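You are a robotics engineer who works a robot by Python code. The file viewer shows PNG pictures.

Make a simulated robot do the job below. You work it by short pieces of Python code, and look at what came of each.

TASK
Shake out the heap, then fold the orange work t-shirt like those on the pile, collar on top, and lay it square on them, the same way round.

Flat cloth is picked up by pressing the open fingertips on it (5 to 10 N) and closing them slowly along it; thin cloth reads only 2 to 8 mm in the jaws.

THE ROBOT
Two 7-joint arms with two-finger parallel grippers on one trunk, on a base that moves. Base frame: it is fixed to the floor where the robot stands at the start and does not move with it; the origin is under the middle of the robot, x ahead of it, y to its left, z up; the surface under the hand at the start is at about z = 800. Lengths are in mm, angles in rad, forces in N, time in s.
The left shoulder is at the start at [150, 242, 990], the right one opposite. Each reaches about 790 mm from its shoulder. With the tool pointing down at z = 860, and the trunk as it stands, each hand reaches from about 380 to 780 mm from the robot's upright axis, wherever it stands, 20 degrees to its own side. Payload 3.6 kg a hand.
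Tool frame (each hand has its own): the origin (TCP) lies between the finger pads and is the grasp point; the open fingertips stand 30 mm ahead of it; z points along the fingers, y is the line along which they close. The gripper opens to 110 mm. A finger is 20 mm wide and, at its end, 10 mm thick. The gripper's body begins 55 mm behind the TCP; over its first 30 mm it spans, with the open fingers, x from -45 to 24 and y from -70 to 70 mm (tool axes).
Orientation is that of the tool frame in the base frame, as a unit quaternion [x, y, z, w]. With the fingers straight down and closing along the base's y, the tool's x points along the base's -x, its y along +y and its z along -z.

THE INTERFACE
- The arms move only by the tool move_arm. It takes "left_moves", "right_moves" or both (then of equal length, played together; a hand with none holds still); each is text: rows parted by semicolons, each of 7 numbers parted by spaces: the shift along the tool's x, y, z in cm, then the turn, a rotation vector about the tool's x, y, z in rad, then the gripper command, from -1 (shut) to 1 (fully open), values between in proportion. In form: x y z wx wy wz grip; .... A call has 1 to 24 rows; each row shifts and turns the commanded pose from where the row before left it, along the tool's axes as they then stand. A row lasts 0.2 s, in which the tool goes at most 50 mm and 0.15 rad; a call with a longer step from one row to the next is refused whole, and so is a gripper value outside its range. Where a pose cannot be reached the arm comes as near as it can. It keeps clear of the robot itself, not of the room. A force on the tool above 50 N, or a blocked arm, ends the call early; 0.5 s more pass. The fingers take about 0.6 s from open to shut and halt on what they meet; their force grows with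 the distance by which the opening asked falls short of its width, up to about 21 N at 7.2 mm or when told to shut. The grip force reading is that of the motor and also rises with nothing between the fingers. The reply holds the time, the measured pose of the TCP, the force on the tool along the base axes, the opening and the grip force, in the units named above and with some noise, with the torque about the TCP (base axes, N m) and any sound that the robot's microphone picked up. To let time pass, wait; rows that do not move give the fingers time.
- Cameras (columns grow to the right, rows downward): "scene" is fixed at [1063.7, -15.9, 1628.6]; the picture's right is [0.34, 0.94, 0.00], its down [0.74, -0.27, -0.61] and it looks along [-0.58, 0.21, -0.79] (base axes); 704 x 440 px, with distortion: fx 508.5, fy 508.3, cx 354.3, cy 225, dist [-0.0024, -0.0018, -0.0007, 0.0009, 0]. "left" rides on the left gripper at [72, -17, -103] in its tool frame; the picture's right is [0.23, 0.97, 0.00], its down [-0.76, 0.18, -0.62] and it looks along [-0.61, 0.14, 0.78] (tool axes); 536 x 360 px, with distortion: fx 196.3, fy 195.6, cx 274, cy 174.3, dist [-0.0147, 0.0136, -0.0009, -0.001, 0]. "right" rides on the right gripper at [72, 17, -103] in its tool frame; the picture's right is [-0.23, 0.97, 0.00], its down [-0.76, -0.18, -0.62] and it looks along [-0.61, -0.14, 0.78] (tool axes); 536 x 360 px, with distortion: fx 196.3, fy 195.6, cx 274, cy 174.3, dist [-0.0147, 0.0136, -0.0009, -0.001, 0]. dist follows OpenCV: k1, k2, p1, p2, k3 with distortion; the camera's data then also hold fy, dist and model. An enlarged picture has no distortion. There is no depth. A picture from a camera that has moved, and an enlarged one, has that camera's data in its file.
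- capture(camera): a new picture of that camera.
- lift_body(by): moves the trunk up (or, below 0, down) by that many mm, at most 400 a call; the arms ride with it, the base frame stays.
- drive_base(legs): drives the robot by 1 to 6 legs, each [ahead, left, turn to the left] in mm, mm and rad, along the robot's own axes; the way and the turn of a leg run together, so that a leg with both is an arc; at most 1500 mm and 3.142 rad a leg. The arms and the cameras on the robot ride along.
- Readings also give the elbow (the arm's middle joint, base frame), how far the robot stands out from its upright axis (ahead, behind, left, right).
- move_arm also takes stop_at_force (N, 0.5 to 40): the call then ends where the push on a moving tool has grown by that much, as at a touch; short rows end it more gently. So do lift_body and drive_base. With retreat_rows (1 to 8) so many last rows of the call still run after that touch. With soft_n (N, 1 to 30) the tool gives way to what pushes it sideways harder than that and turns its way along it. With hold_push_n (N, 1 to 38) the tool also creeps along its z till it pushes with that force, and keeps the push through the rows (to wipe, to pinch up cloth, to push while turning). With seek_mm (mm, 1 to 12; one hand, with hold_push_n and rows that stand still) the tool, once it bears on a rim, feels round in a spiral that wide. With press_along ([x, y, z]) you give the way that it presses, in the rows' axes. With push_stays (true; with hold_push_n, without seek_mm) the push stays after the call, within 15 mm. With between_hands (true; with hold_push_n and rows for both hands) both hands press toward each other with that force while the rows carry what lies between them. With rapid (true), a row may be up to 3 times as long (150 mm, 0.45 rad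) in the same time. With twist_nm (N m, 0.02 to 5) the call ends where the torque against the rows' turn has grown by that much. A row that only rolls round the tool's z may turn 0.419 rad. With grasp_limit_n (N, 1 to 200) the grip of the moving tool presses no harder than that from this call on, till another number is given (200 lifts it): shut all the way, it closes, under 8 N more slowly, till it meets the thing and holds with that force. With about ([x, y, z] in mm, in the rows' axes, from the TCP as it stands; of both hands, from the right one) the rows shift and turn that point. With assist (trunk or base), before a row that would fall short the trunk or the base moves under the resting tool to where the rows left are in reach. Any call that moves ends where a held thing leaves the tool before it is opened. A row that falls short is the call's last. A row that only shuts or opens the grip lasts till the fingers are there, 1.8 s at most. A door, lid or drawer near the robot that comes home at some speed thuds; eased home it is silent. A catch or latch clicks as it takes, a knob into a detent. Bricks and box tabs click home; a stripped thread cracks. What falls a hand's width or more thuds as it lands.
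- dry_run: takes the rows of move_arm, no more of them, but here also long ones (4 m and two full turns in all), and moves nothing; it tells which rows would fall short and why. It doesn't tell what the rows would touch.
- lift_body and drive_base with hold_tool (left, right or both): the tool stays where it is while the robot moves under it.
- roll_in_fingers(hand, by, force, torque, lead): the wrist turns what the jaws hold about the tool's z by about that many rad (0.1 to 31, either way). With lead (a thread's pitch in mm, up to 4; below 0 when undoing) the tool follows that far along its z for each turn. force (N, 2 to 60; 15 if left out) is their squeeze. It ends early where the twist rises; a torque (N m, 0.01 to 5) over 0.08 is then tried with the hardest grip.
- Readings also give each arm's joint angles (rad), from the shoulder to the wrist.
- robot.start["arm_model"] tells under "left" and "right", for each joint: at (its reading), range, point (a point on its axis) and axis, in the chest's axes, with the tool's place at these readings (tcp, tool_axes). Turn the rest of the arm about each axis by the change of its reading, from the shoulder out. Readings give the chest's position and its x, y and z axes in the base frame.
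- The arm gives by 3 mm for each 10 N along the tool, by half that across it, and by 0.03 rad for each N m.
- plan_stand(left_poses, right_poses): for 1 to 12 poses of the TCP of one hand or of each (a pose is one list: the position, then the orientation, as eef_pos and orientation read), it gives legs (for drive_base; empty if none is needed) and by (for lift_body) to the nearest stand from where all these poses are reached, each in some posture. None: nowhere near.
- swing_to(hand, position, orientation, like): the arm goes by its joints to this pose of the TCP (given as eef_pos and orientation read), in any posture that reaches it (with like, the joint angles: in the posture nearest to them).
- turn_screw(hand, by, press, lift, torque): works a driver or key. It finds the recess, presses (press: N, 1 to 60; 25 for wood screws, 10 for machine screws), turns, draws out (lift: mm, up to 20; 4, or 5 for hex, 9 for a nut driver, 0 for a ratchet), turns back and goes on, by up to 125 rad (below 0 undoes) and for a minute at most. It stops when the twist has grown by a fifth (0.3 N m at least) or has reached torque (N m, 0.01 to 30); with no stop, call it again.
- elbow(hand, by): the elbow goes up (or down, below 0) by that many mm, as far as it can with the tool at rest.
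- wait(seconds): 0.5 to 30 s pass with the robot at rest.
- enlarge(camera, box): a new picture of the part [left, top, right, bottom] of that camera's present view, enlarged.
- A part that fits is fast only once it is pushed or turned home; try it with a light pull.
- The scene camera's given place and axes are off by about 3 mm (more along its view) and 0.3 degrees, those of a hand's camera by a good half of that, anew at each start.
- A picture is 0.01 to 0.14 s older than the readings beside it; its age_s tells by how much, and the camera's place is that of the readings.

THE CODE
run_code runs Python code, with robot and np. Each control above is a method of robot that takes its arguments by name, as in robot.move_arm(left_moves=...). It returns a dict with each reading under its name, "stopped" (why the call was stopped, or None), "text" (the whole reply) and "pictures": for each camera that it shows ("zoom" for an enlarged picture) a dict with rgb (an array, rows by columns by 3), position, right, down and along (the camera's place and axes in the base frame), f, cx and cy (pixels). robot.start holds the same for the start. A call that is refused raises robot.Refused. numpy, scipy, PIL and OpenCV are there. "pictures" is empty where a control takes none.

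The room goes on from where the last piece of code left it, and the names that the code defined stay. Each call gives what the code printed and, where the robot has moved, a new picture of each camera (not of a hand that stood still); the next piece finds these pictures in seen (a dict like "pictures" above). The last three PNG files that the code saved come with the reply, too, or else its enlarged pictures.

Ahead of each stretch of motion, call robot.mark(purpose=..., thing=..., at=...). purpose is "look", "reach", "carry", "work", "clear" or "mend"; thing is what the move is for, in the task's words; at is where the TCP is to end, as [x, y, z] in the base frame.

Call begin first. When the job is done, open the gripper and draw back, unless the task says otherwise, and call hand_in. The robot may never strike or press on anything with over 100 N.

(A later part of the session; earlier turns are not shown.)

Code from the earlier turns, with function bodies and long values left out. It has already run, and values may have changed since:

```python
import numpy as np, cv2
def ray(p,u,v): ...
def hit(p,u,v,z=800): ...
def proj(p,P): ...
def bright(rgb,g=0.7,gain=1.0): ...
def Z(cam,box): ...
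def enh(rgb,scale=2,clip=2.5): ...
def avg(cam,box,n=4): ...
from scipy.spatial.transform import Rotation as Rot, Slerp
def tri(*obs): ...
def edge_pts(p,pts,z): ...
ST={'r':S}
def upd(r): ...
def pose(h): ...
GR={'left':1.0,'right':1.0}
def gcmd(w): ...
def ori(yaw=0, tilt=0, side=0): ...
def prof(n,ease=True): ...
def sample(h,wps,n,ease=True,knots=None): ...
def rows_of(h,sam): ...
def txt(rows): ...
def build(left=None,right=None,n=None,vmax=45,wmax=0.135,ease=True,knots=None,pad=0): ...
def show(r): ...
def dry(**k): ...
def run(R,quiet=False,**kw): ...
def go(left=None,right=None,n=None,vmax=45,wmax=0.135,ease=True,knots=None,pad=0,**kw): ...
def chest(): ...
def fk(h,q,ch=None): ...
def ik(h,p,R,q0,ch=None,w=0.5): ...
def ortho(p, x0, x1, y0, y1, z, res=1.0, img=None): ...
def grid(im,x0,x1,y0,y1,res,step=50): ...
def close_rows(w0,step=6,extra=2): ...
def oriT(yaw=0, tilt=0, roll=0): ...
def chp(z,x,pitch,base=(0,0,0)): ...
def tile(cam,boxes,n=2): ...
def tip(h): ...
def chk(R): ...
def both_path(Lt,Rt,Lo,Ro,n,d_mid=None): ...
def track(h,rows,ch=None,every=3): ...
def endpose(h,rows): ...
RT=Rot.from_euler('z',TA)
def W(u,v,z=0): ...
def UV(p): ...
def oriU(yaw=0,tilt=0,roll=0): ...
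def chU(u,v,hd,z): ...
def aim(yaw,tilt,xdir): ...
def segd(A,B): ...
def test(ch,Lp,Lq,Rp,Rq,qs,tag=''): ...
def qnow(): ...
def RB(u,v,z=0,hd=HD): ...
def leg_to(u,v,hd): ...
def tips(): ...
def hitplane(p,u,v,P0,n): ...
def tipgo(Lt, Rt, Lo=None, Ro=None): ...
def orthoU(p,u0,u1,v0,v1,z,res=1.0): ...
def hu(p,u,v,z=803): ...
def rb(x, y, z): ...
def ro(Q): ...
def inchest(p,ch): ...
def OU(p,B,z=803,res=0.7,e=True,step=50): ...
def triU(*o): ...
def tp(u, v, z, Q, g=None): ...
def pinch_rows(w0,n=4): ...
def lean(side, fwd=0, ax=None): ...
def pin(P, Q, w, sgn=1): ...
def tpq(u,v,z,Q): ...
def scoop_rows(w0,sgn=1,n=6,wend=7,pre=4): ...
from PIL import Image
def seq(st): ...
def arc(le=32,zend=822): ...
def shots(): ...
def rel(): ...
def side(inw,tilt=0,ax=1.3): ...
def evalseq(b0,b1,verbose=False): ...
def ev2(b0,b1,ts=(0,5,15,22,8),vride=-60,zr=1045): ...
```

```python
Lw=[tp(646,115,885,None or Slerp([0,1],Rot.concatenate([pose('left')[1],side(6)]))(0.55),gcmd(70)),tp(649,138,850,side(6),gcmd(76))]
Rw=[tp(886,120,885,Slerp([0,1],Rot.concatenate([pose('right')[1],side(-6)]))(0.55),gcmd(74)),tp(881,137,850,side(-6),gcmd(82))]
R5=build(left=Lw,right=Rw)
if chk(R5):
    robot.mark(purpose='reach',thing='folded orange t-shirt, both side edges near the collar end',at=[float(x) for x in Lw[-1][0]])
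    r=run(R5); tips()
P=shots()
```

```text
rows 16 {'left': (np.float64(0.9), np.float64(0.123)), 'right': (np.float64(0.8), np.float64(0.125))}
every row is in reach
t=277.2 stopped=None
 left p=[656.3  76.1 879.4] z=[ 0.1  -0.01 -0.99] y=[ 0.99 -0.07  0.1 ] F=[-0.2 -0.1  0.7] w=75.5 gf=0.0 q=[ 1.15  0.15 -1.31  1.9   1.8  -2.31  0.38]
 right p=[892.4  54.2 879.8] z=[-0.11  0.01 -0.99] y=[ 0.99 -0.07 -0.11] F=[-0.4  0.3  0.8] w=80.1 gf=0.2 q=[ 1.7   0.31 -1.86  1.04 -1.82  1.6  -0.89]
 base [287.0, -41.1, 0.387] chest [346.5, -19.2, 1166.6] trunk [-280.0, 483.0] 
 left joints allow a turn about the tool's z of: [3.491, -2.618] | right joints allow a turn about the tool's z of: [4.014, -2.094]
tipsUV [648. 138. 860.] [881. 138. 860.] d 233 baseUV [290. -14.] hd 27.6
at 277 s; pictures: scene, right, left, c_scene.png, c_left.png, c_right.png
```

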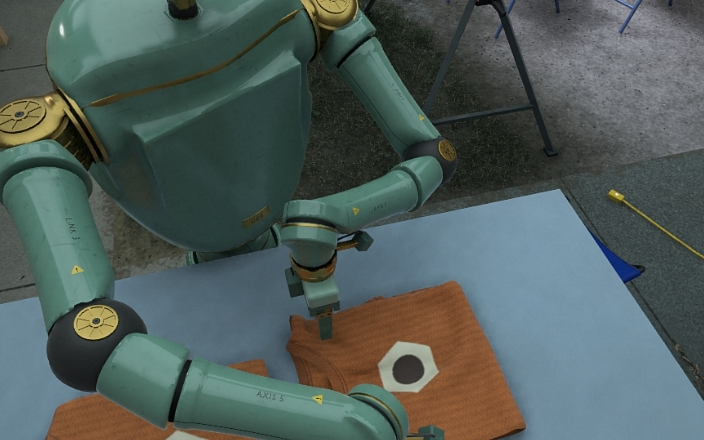

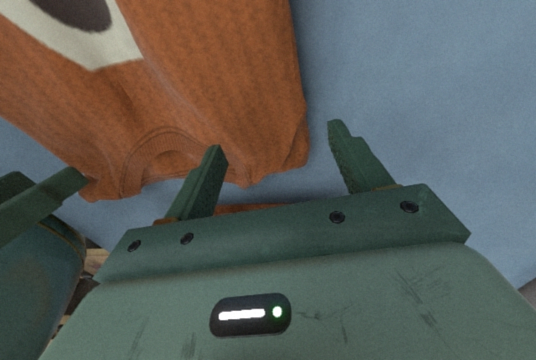

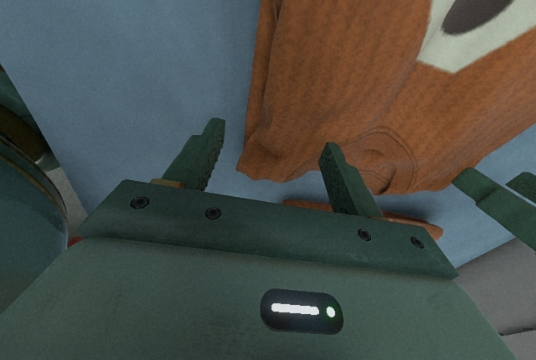

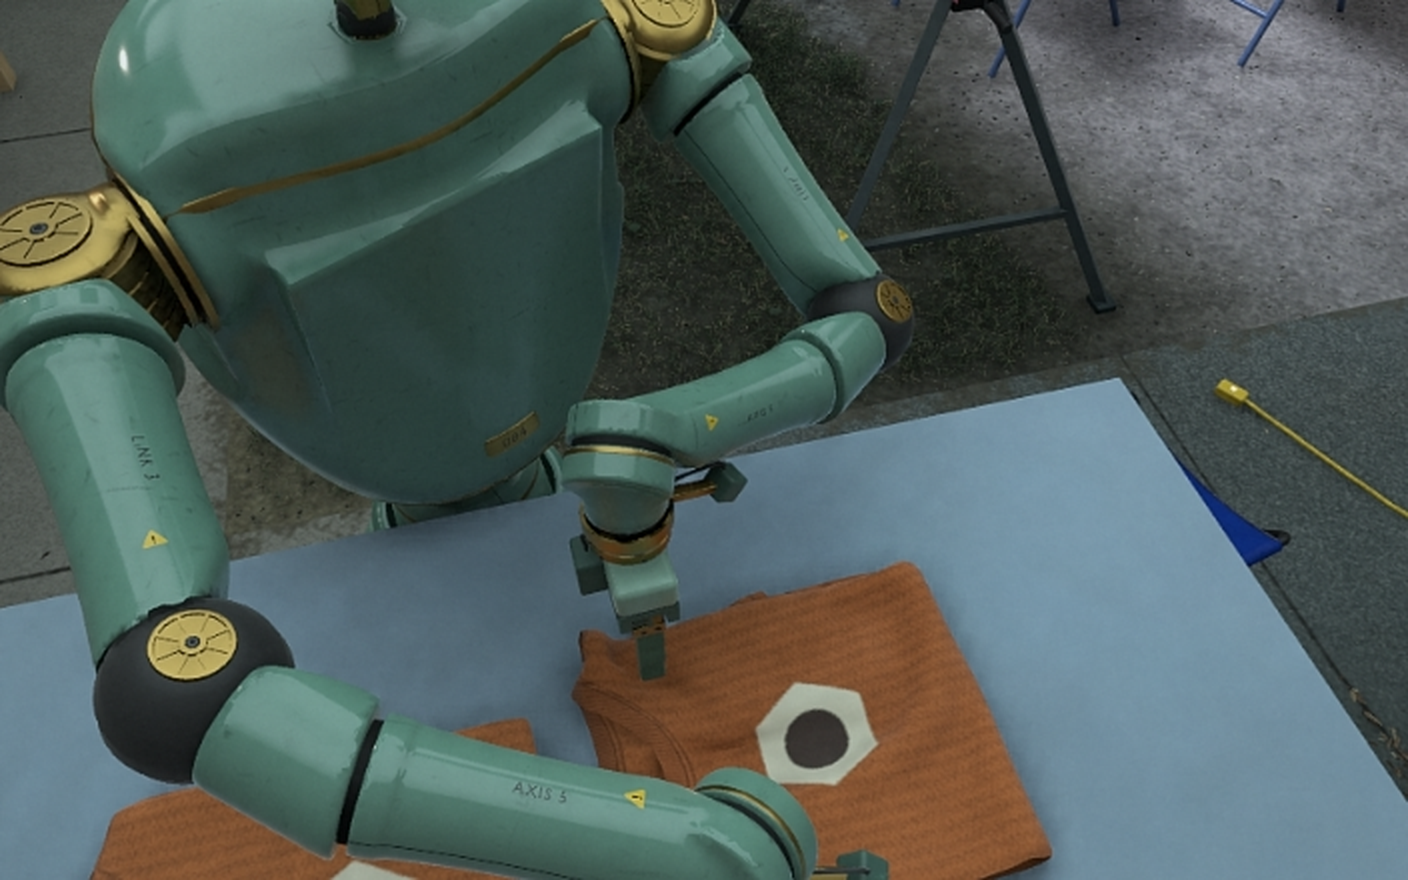

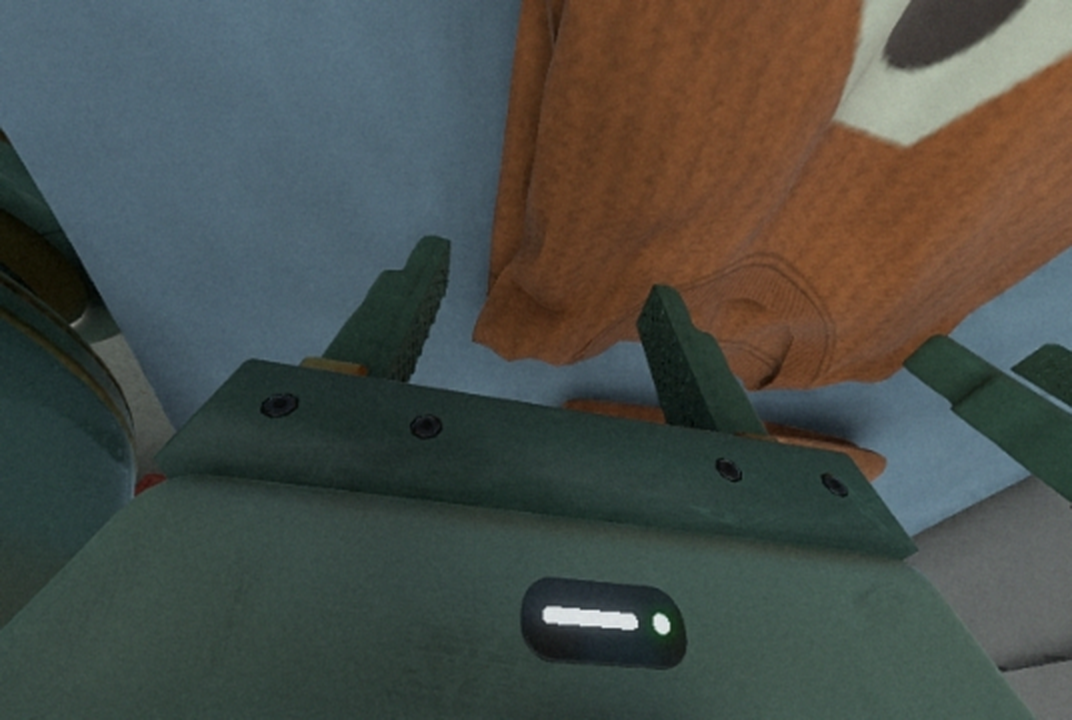

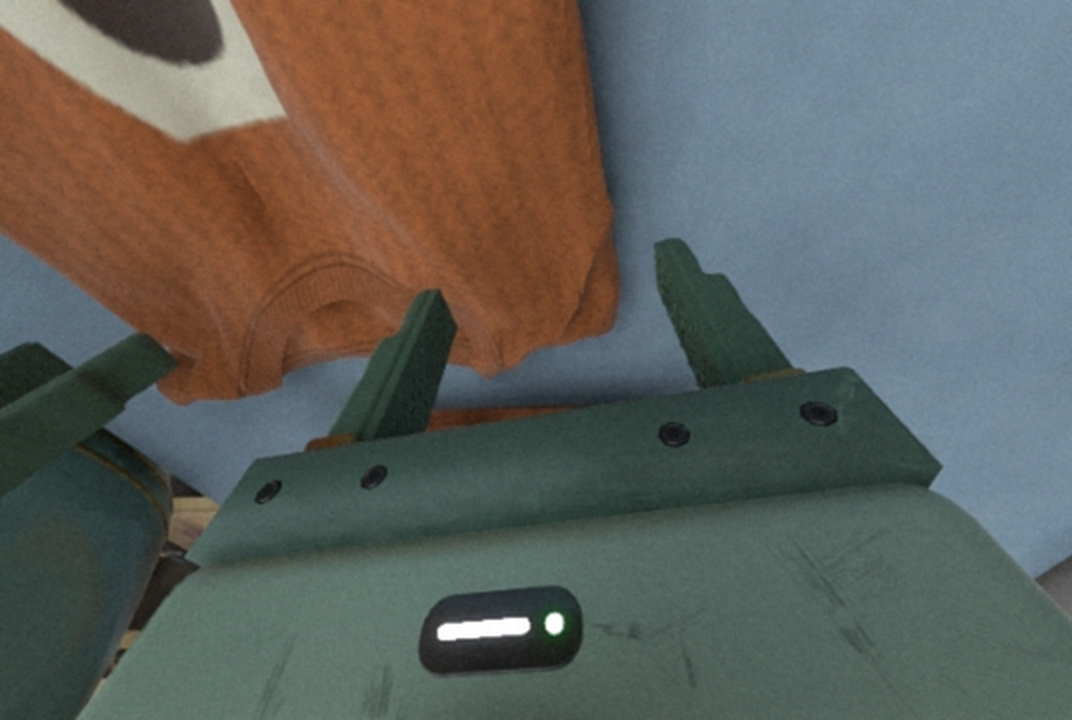

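```python
def avgc(cam,n=6):
    ps=[robot.capture(camera=cam)['pictures'][cam] for i in range(n)]
    p=dict(ps[0]); p['rgb']=np.mean([q['rgb'] for q in ps],0).astype(np.uint8); return p
pl=avgc('left'); pr=avgc('right')
print('print corner',triU((pl,905/2,146/2),(pr,186/2,140/2)))
print('print corner2',triU((pl,835/2,120/2),(pr,2/2,25/2)))
print('collar front',triU((pl,765/2,256/2),(pr,335/2,253/2)))
A=OU(pl,(590,780,40,260),812,0.3,step=20); B=OU(pr,(770,960,40,260),812,0.3,step=20)
Image.fromarray(A).save('/tmp/a.png'); Image.fromarray(B).save('/tmp/b.png')
for h in ('left','right'): print(h,ST['r'][h+'_force'],[ (k,v) for k,v in ST['r'].items() if 'torque' in k and h in k])
```

```text
print corner (array([762.3, 210.5, 840.3]), [2.5, 2.5])
print corner2 (array([732.7, 228.3, 840.6]), [14.7, 14.7])
collar front (array([765.9, 150.5, 807.4]), [2.8, 2.8])
left [-0.2, -0.1, 0.7] [('left_torque', [0.01, -0.02, -0.01])]
right [-0.4, 0.3, 0.8] [('right_torque', [-0.06, -0.07, -0.01])]
at 277 s; pictures: a.png, b.png
```

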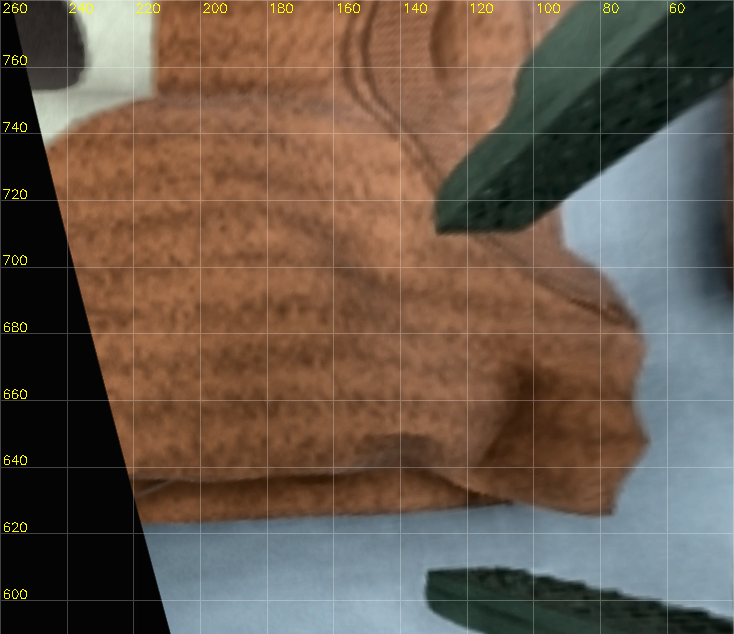

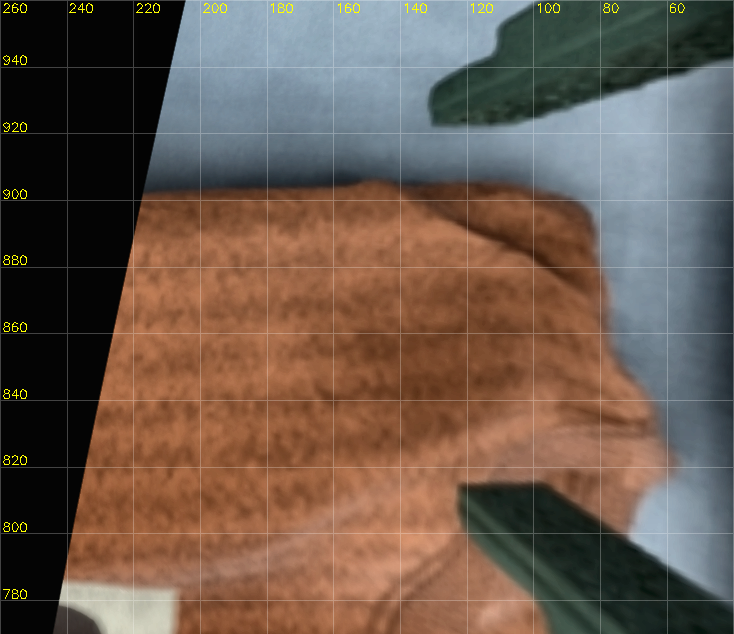

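```python
def zero():
    return {h:(np.array(ST['r'][h+'_force']),np.array(ST['r'][h+'_torque'])) for h in ('left','right')}
Z0=zero()
def fingers():
    for h in ('left','right'):
        p,Q=pose(h); w=ST['r'][h+'_grip_width']
        F=np.array(ST['r'][h+'_force'])-Z0[h][0]; T=np.array(ST['r'][h+'_torque'])-Z0[h][1]
        a=UV(p+Q.apply([0,-w/2,30])); b=UV(p+Q.apply([0,w/2,30]))
        Ft=Q.inv().apply(F); Tt=Q.inv().apply(T)
        # torque about tool x = y*Fz - z*Fy
        d=(w/2+5)/1000; S=-Ft[2]; Dm=-(Tt[0]+0.03*Ft[1])/d
        print(h,'near pad',a.round(1),'far pad',b.round(1),'w',w,'F_uv',RT.inv().apply(F).round(1),'N near %.1f far %.1f'%((S-Dm)/2,(S+Dm)/2))
R6=build(left=[tp(649,137,820,side(6))],right=[tp(882,138,820,side(-6))],vmax=15)
robot.mark(purpose='reach',thing='folded orange t-shirt, both side edges near the collar end',at=[float(x) for x in tp(649,137,808,side(6))[0]])
r=run(R6,quiet=True); fingers()
st=lambda h,n: np.array([np.r_[np.zeros(6),GR[h]]]*n)
r=run({'left':st('left',6),'right':st('right',6)},hold_push_n=4); fingers()
P=shots()
```

```text
left near pad [610.9 136.6 815.5] far pad [686.  138.3 823.4] w 75.5 F_uv [-0.2 -0.1 -0.1] N near -0.1 far 0.0
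right near pad [842.7 136.5 823.8] far pad [922.4 138.3 815.9] w 80.1 F_uv [0.1 0.1 0. ] N near 0.1 far -0.1
t=279.9 stopped=None
 left p=[656.3  76.1 842.6] z=[ 0.11 -0.01 -0.99] y=[ 0.99 -0.07  0.11] F=[-0.3 -0.3  0.7] w=75.5 gf=0.2 q=[ 1.05  0.15 -1.32  1.85  1.64 -2.24  0.27]
 right p=[894.1  53.7 844.4] z=[-0.1   0.01 -0.99] y=[ 0.99 -0.07 -0.1 ] F=[-0.3  0.3  1.1] w=80.1 gf=0.5 q=[ 1.63  0.29 -1.86  0.99 -1.83  1.53 -0.88]
 base [287.0, -41.1, 0.387] chest [346.6, -19.2, 1166.6] trunk [-280.0, 483.0] 
 left joints allow a turn about the tool's z of: [3.316, -2.618] | right joints allow a turn about the tool's z of: [4.014, -2.094]
left near pad [611.9 136.8 808.8] far pad [686.9 138.4 816.8] w 75.5 F_uv [-0.1 -0.2  0. ] N near -0.1 far 0.1
right near pad [842.2 136.8 818.6] far pad [921.9 138.6 810.5] w 80.1 F_uv [0.1 0.  0.3] N near 0.7 far -0.4
at 281 s; pictures: scene, right, left, c_scene.png, c_left.png, c_right.png
```

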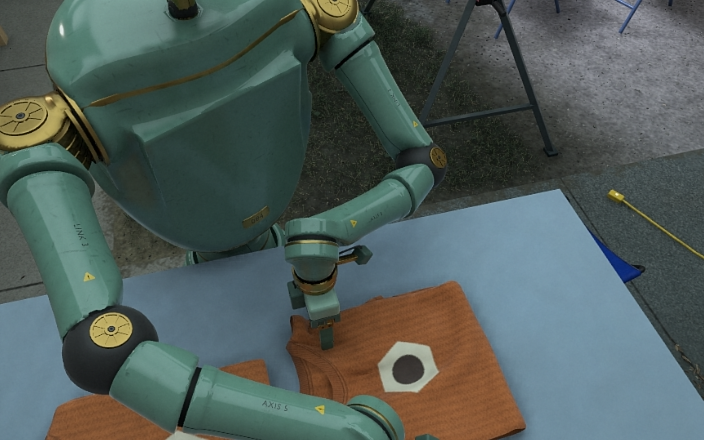

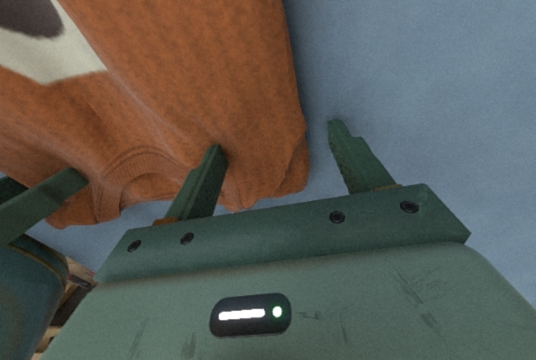

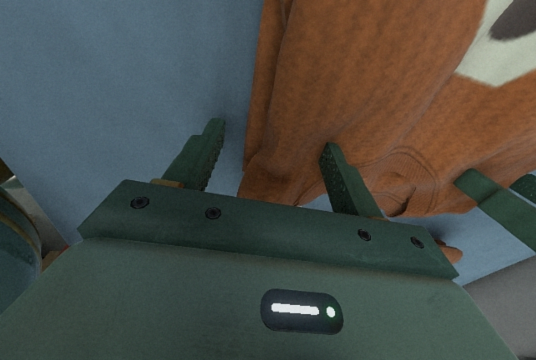

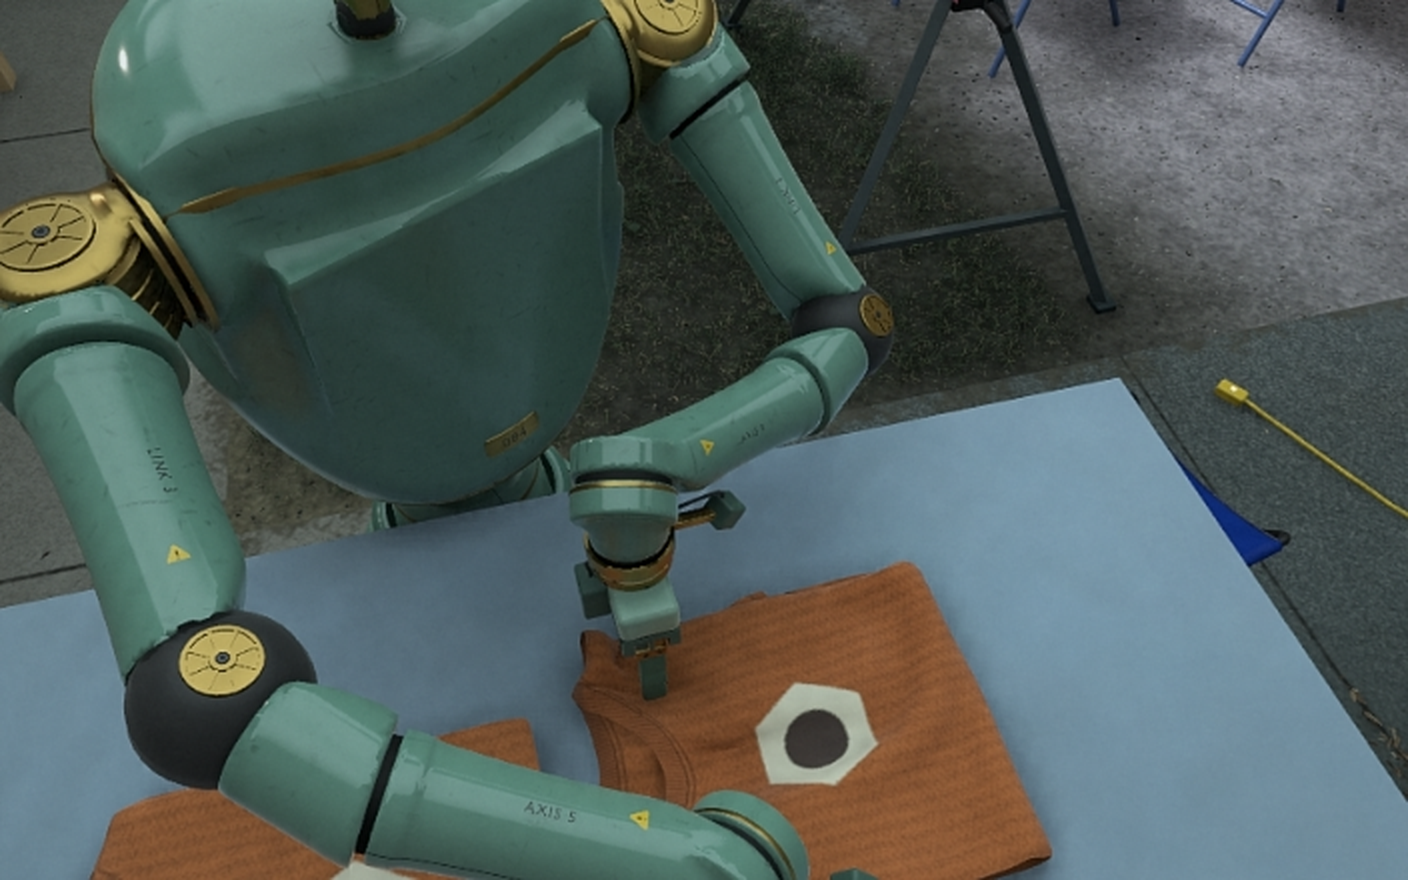

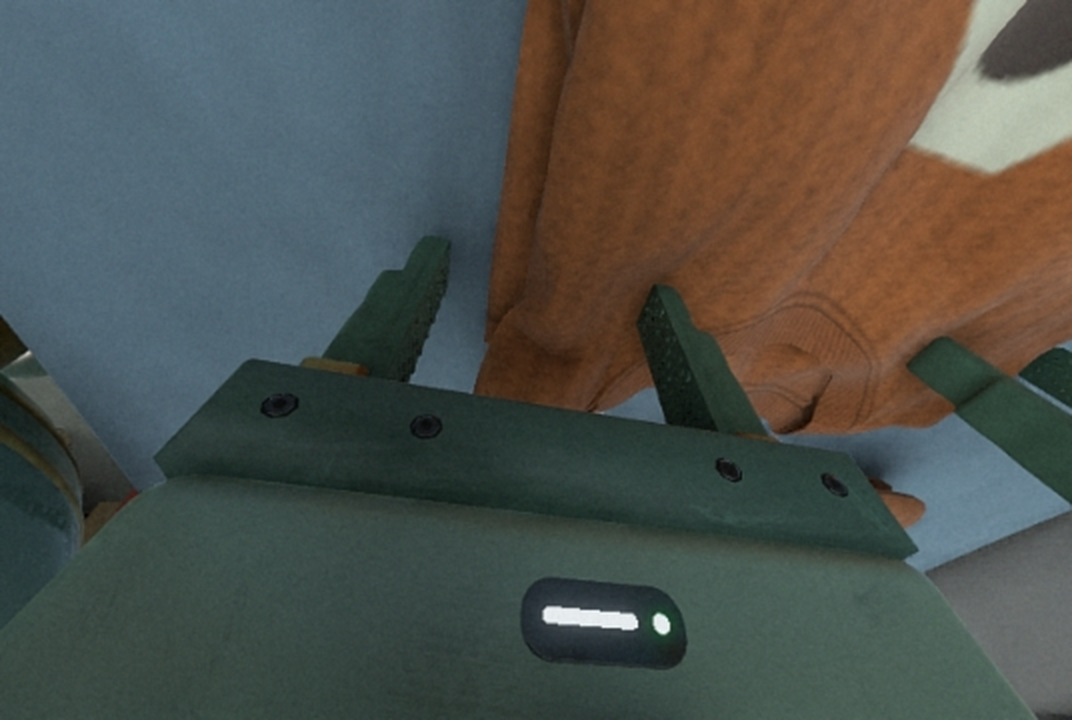

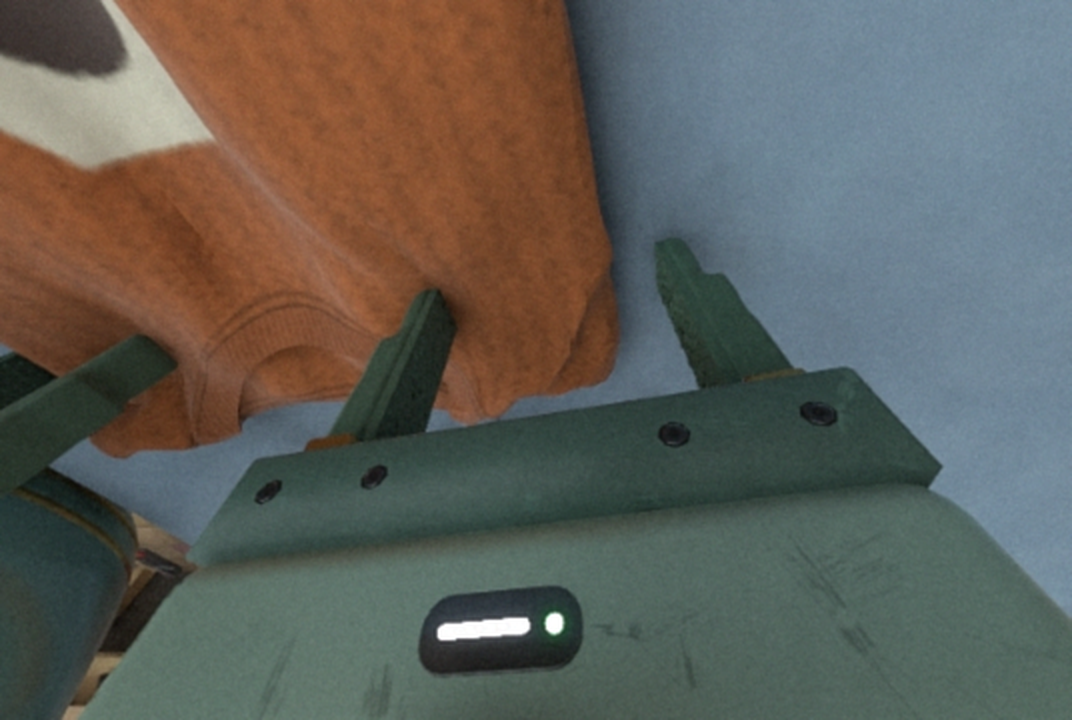

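```python
def dn(h,mm,n): return np.array([np.r_[0,0,mm/10/2,0,0,0,GR[h]]]*2+[np.r_[np.zeros(6),GR[h]]]*n)
r=run({'left':dn('left',4,7),'right':dn('right',2,7)},hold_push_n=5); fingers()
```

```text
t=286.5 stopped=None
 left p=[656.7  75.8 836.4] z=[ 0.11 -0.01 -0.99] y=[ 0.99 -0.07  0.11] F=[-0.9 -0.4  3.7] w=75.5 gf=0.1 q=[ 1.03  0.15 -1.32  1.84  1.61 -2.23  0.25]
 right p=[892.9  53.9 838.6] z=[-0.1   0.01 -0.99] y=[ 0.99 -0.07 -0.1 ] F=[-0.2  0.7  3.3] w=80.1 gf=0.3 q=[ 1.62  0.28 -1.86  0.98 -1.83  1.52 -0.88]
 base [287.0, -41.1, 0.387] chest [346.0, -19.4, 1166.6] trunk [-280.0, 483.0] 
 left joints allow a turn about the tool's z of: [3.142, -2.618] | right joints allow a turn about the tool's z of: [4.014, -2.094]
left near pad [612.4 136.5 802.5] far pad [687.4 138.2 810.7] w 75.5 F_uv [-0.7 -0.4  3. ] N near -0.2 far 3.3
right near pad [840.9 137.  812.9] far pad [920.6 138.6 804.6] w 80.1 F_uv [0.2 0.4 2.5] N near 2.5 far -0.0
at 287 s; pictures: scene, right, left
```

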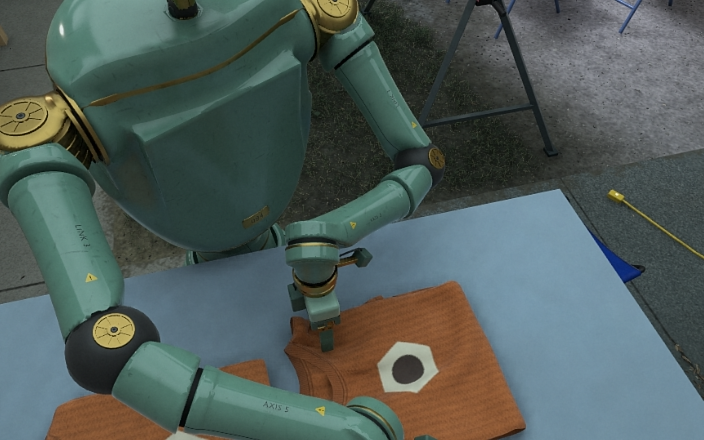

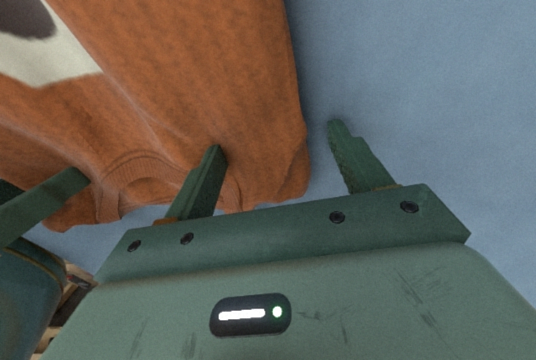

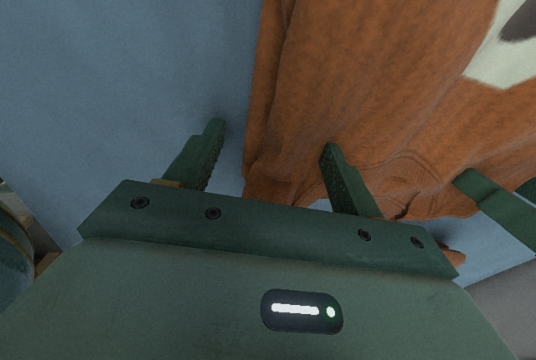

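```python
def pivot_rows(h,seq,w0):
    # seq: (extra lean in deg, opening, grip command, extra depth) ; inner pad edge stays put
    s=1 if h=='left' else -1
    piv=np.array([0,s*w0/2,30.]); p=np.zeros(3); Q=Rot.identity(); rows=[]
    for a,w,g,dz in seq:
        Q2=Rot.from_euler('x',-s*a,degrees=True); p2=piv+[0,0,dz]-Q2.apply([0,s*w/2,30])
        rows.append(np.r_[Q.inv().apply(p2-p)/10,(Q.inv()*Q2).as_rotvec(),g]); p,Q=p2,Q2
    return np.array(rows)
R7={'left':pivot_rows('left',[(1.0,75.5,GR['left'],0),(1.8,75.5,GR['left'],0)]+[(1.8,75.5,GR['left'],0)]*2,75.5),
    'right':pivot_rows('right',[(1.3,80.1,GR['right'],0),(2.6,80.1,GR['right'],0)]+[(2.6,80.1,GR['right'],0)]*2,80.1)}
print(R7)
robot.mark(purpose='work',thing='grip all layers of the folded orange t-shirt at its side edges',at=[float(x) for x in tp(676,137,806,side(18))[0]])
r=run(R7); fingers()
```

```text
{'left': array([[ 0.   , -0.052,  0.066, -0.017,  0.   ,  0.   ,  0.382],
       [ 0.   , -0.042,  0.053, -0.014,  0.   ,  0.   ,  0.382],
       [ 0.   ,  0.   ,  0.   ,  0.   ,  0.   ,  0.   ,  0.382],
       [ 0.   ,  0.   ,  0.   ,  0.   ,  0.   ,  0.   ,  0.382]]), 'right': array([[0.   , 0.067, 0.092, 0.023, 0.   , 0.   , 0.491],
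       [0.   , 0.067, 0.092, 0.023, 0.   , 0.   , 0.491],
       [0.   , 0.   , 0.   , 0.   , 0.   , 0.   , 0.491],
       [0.   , 0.   , 0.   , 0.   , 0.   , 0.   , 0.491]])}
t=287.7 stopped=None
 left p=[655.8  75.5 836. ] z=[ 0.14 -0.01 -0.99] y=[ 0.99 -0.08  0.14] F=[-0.2  0.6  7.4] w=75.2 gf=0.1 q=[ 1.02  0.16 -1.32  1.86  1.57 -2.22  0.24]
 right p=[893.2  53.7 838.3] z=[-0.14  0.02 -0.99] y=[ 0.99 -0.07 -0.15] F=[-3.8 -1.1  7.6] w=81.6 gf=0.0 q=[ 1.61  0.26 -1.85  0.91 -1.8   1.56 -0.96]
 base [286.9, -41.2, 0.387] chest [345.2, -19.6, 1167.0] trunk [-280.0, 483.0] 
 left joints allow a turn about the tool's z of: [3.142, -2.793] | right joints allow a turn about the tool's z of: [4.014, -1.92]
left near pad [612.7 136.3 801.1] far pad [687.1 137.6 811.4] w 75.2 F_uv [-0.1  0.7  6.7] N near 5.5 far 1.1
right near pad [839.5 136.7 814.6] far pad [920.2 138.5 802.7] w 81.6 F_uv [-3.3 -1.7  6.8] N near 0.8 far 5.5
at 288 s; pictures: scene
```

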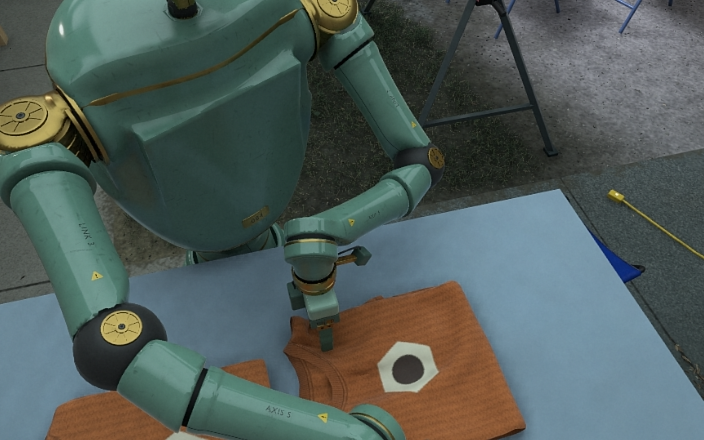

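```python
def scoop2(h,w0,hh,th0,n=9,wend=25,r_=7,thmax=18):
    seq=[]
    for i,w in enumerate(np.linspace(w0,wend,n+1)[1:]):
        th=min(np.degrees(np.arcsin(hh/(w+r_))),thmax)
        seq.append((th-th0,w,gcmd(w),0.6))
    seq+=[(seq[-1][0],wend-4,-1,0.0),(seq[-1][0],wend-4,-1,-1.0),(seq[-1][0],wend-4,-1,-1.0)]
    return pivot_rows(h,seq,w0)
R8={'left':scoop2('left',75.2,10.6,7.9),'right':scoop2('right',81.6,11.2,8.5)}
print(R8['left'].round(3))
if chk(R8):
    r=run(R8); fingers()
P=shots()
```

```text
[[ 0.     0.276  0.063 -0.001  0.     0.     0.266]
 [ 0.     0.246  0.035 -0.011  0.     0.     0.164]
 [ 0.     0.241  0.038 -0.013  0.     0.     0.063]
 [ 0.     0.233  0.041 -0.015  0.     0.    -0.038]
 [ 0.     0.224  0.044 -0.019  0.     0.    -0.14 ]
 [ 0.     0.211  0.048 -0.023  0.     0.    -0.241]
 [ 0.     0.193  0.053 -0.029  0.     0.    -0.343]
 [ 0.     0.167  0.06  -0.038  0.     0.    -0.444]
 [ 0.     0.195  0.036 -0.028  0.     0.    -0.545]
 [ 0.     0.211 -0.059  0.     0.     0.    -1.   ]
 [ 0.     0.018 -0.098  0.     0.     0.    -1.   ]
 [ 0.     0.     0.     0.     0.     0.    -1.   ]]
rows 12 {'left': (np.float64(0.3), np.float64(0.038)), 'right': (np.float64(0.4), np.float64(0.043))}
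every row is in reach
t=295.0 stopped=None
 left p=[677.7  74.  836.7] z=[ 0.31 -0.03 -0.95] y=[ 0.95 -0.07  0.31] F=[-1.4 -0.3  5. ] w=11.5 gf=20.7 q=[ 0.98  0.18 -1.31  1.9   1.3  -2.09  0.14]
 right p=[868.4  55.2 839. ] z=[-0.31  0.03 -0.95] y=[ 0.95 -0.06 -0.31] F=[0.3 1.1 4.4] w=10.4 gf=19.8 q=[ 1.59  0.24 -1.84  0.85 -1.7   1.68 -1.08]
 base [286.9, -41.1, 0.387] chest [345.9, -19.3, 1166.6] trunk [-280.0, 483.0] 
 left joints allow a turn about the tool's z of: [3.316, -2.967] | right joints allow a turn about the tool's z of: [4.014, -1.92]
left near pad [671.6 137.5 806.4] far pad [682.5 137.7 810. ] w 11.5 F_uv [-1.2 -0.3  4.3] N near 0.7 far 3.8
right near pad [845.1 136.5 812.1] far pad [855.  136.8 808.9] w 10.4 F_uv [0.6 0.9 3.6] N near 3.6 far -0.0
at 296 s; pictures: scene, right, left, c_scene.png, c_left.png, c_right.png
```

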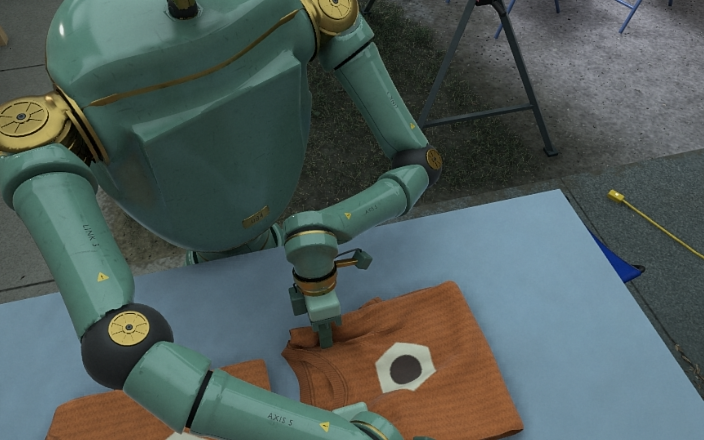

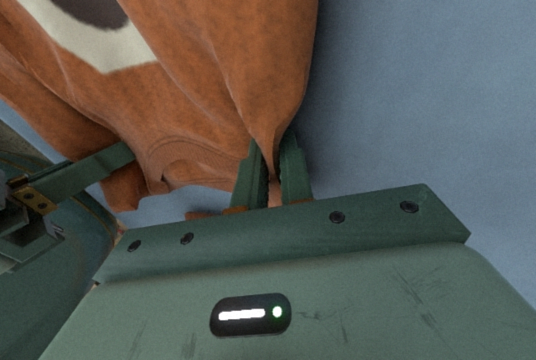

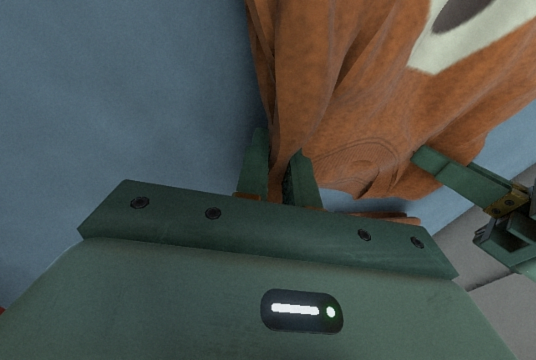

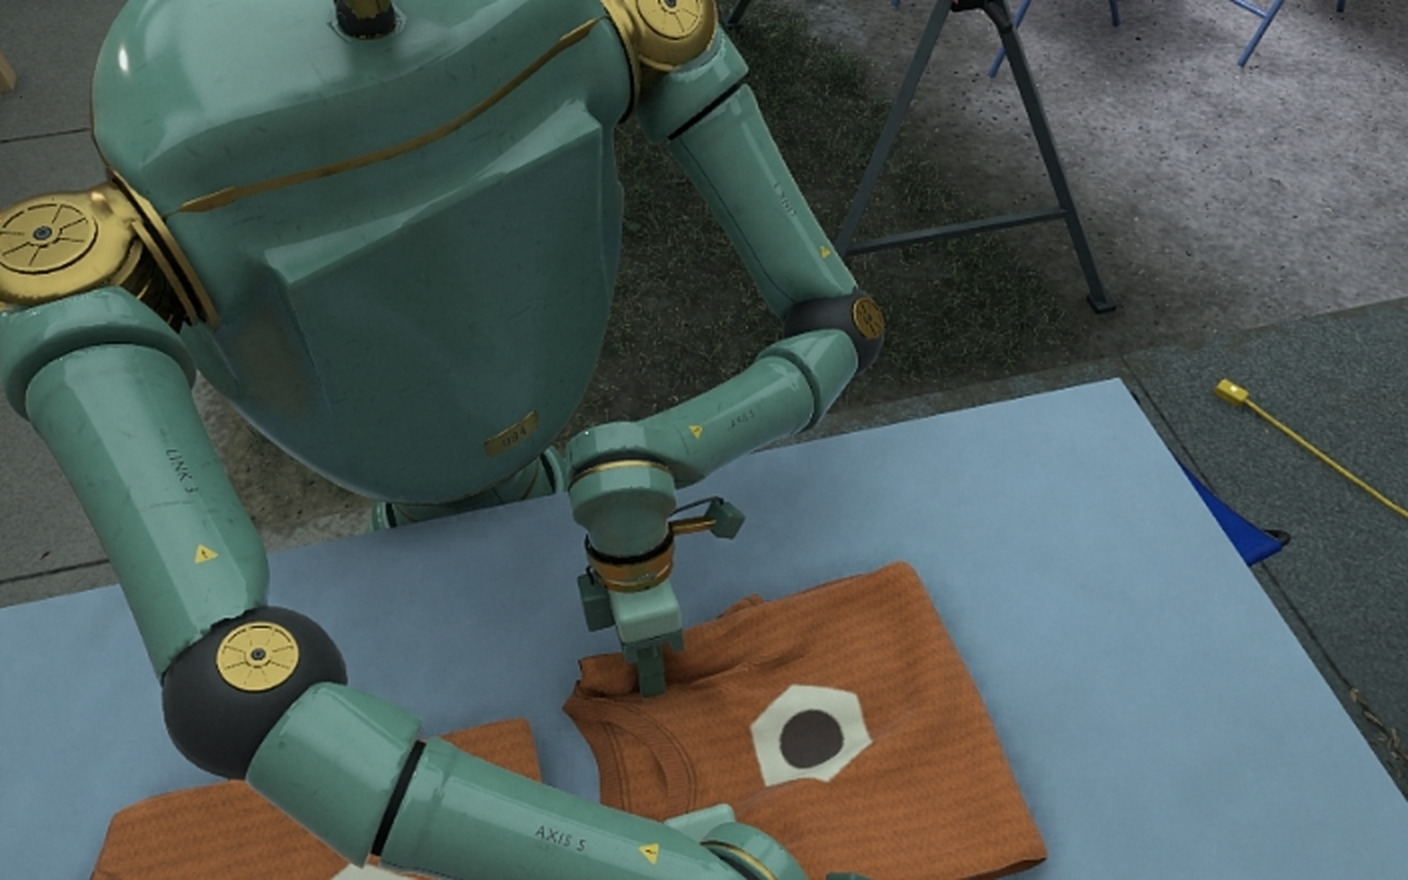

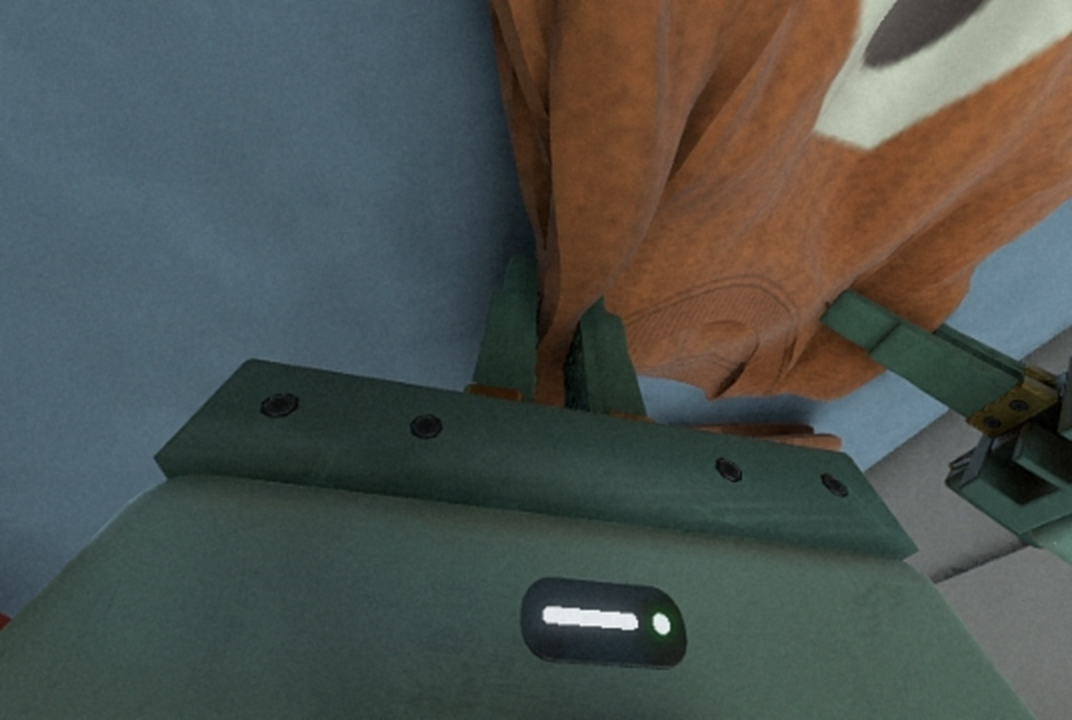

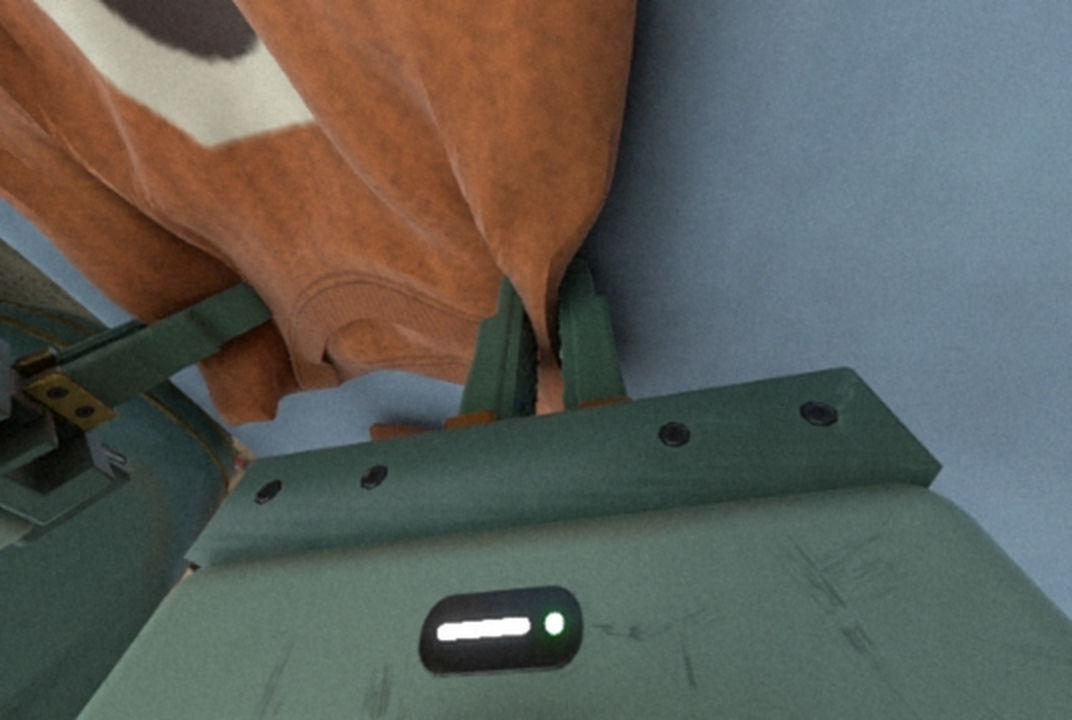

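```python
a=avg('left',[220,60,340,200],6); Image.fromarray(enh(a['rgb'],2,2.5)).save('/tmp/a.png')
b=avg('right',[220,70,340,200],6); Image.fromarray(enh(b['rgb'],2,2.5)).save('/tmp/b.png')
c=avg('scene',[275,290,395,370],6); Image.fromarray(enh(c['rgb'],1.5,2)).save('/tmp/c.png')
```

```text
at 296 s; pictures: a.png, b.png, c.png
```

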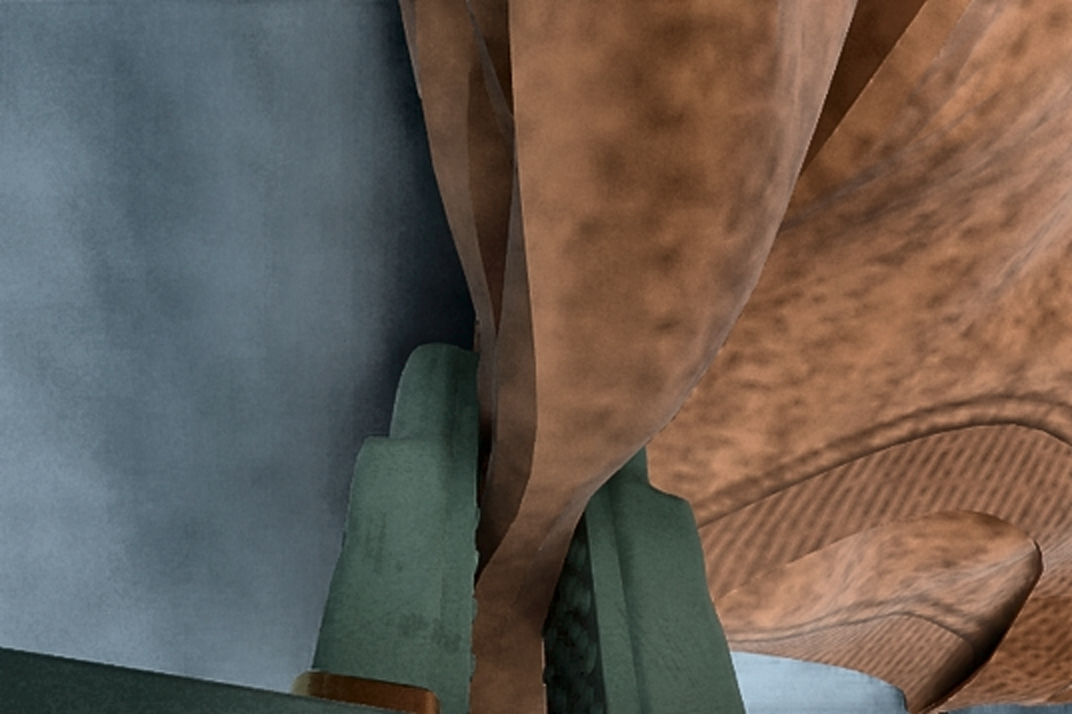

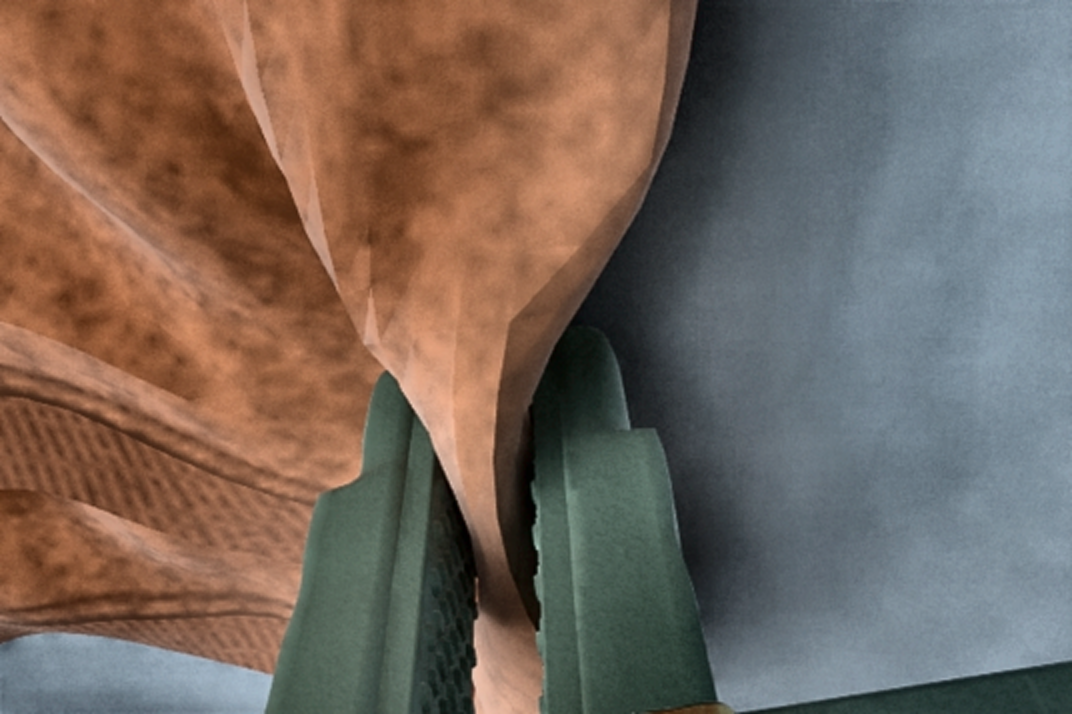

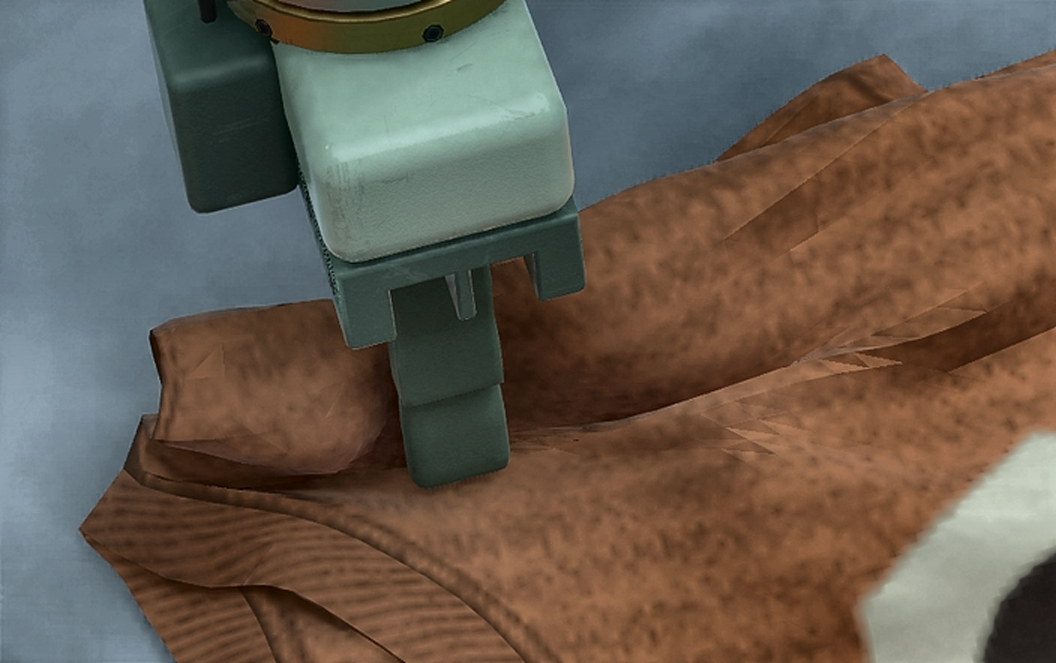

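```python
Lw=[tp(683,140,888,side(17,0,1.0))]; Rw=[tp(857,139,889,side(-16,0,1.0))]
R9=build(left=Lw,right=Rw,vmax=22)
if chk(R9):
    robot.mark(purpose='carry',thing='folded orange t-shirt onto the pile',at=[float(x) for x in Lw[-1][0]])
    r=run(R9); fingers()
P=shots()
```

```text
rows 5 {'left': (np.float64(2.0), np.float64(0.005)), 'right': (np.float64(2.0), np.float64(0.01))}
every row is in reach
t=297.0 stopped=None
 left p=[684.7  75.7 914.7] z=[ 0.29 -0.02 -0.96] y=[ 0.95 -0.07  0.29] F=[ 0.2  0.1 -0.1] w=11.1 gf=20.7 q=[ 1.17  0.14 -1.26  1.95  1.65 -2.3   0.35]
 right p=[875.   57.4 915.8] z=[-0.28  0.02 -0.96] y=[ 0.96 -0.07 -0.28] F=[-0.4  0.3  0. ] w=9.9 gf=19.3 q=[ 1.74  0.29 -1.84  0.97 -1.71  1.78 -1.04]
 base [286.9, -41.1, 0.387] chest [346.8, -19.1, 1166.6] trunk [-280.0, 483.0] 
 left joints allow a turn about the tool's z of: [3.316, -2.618] | right joints allow a turn about the tool's z of: [4.014, -1.92]
left near pad [678.  139.9 884.4] far pad [688.6 140.2 887.7] w 11.1 F_uv [ 0.4  0.2 -0.8] N near 1.0 far -1.9
right near pad [852.6 139.1 888.4] far pad [862.1 139.3 885.6] w 9.9 F_uv [ 0.   0.  -0.8] N near 2.5 far -3.3
at 297 s; pictures: scene, right, left, c_scene.png, c_left.png, c_right.png
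```

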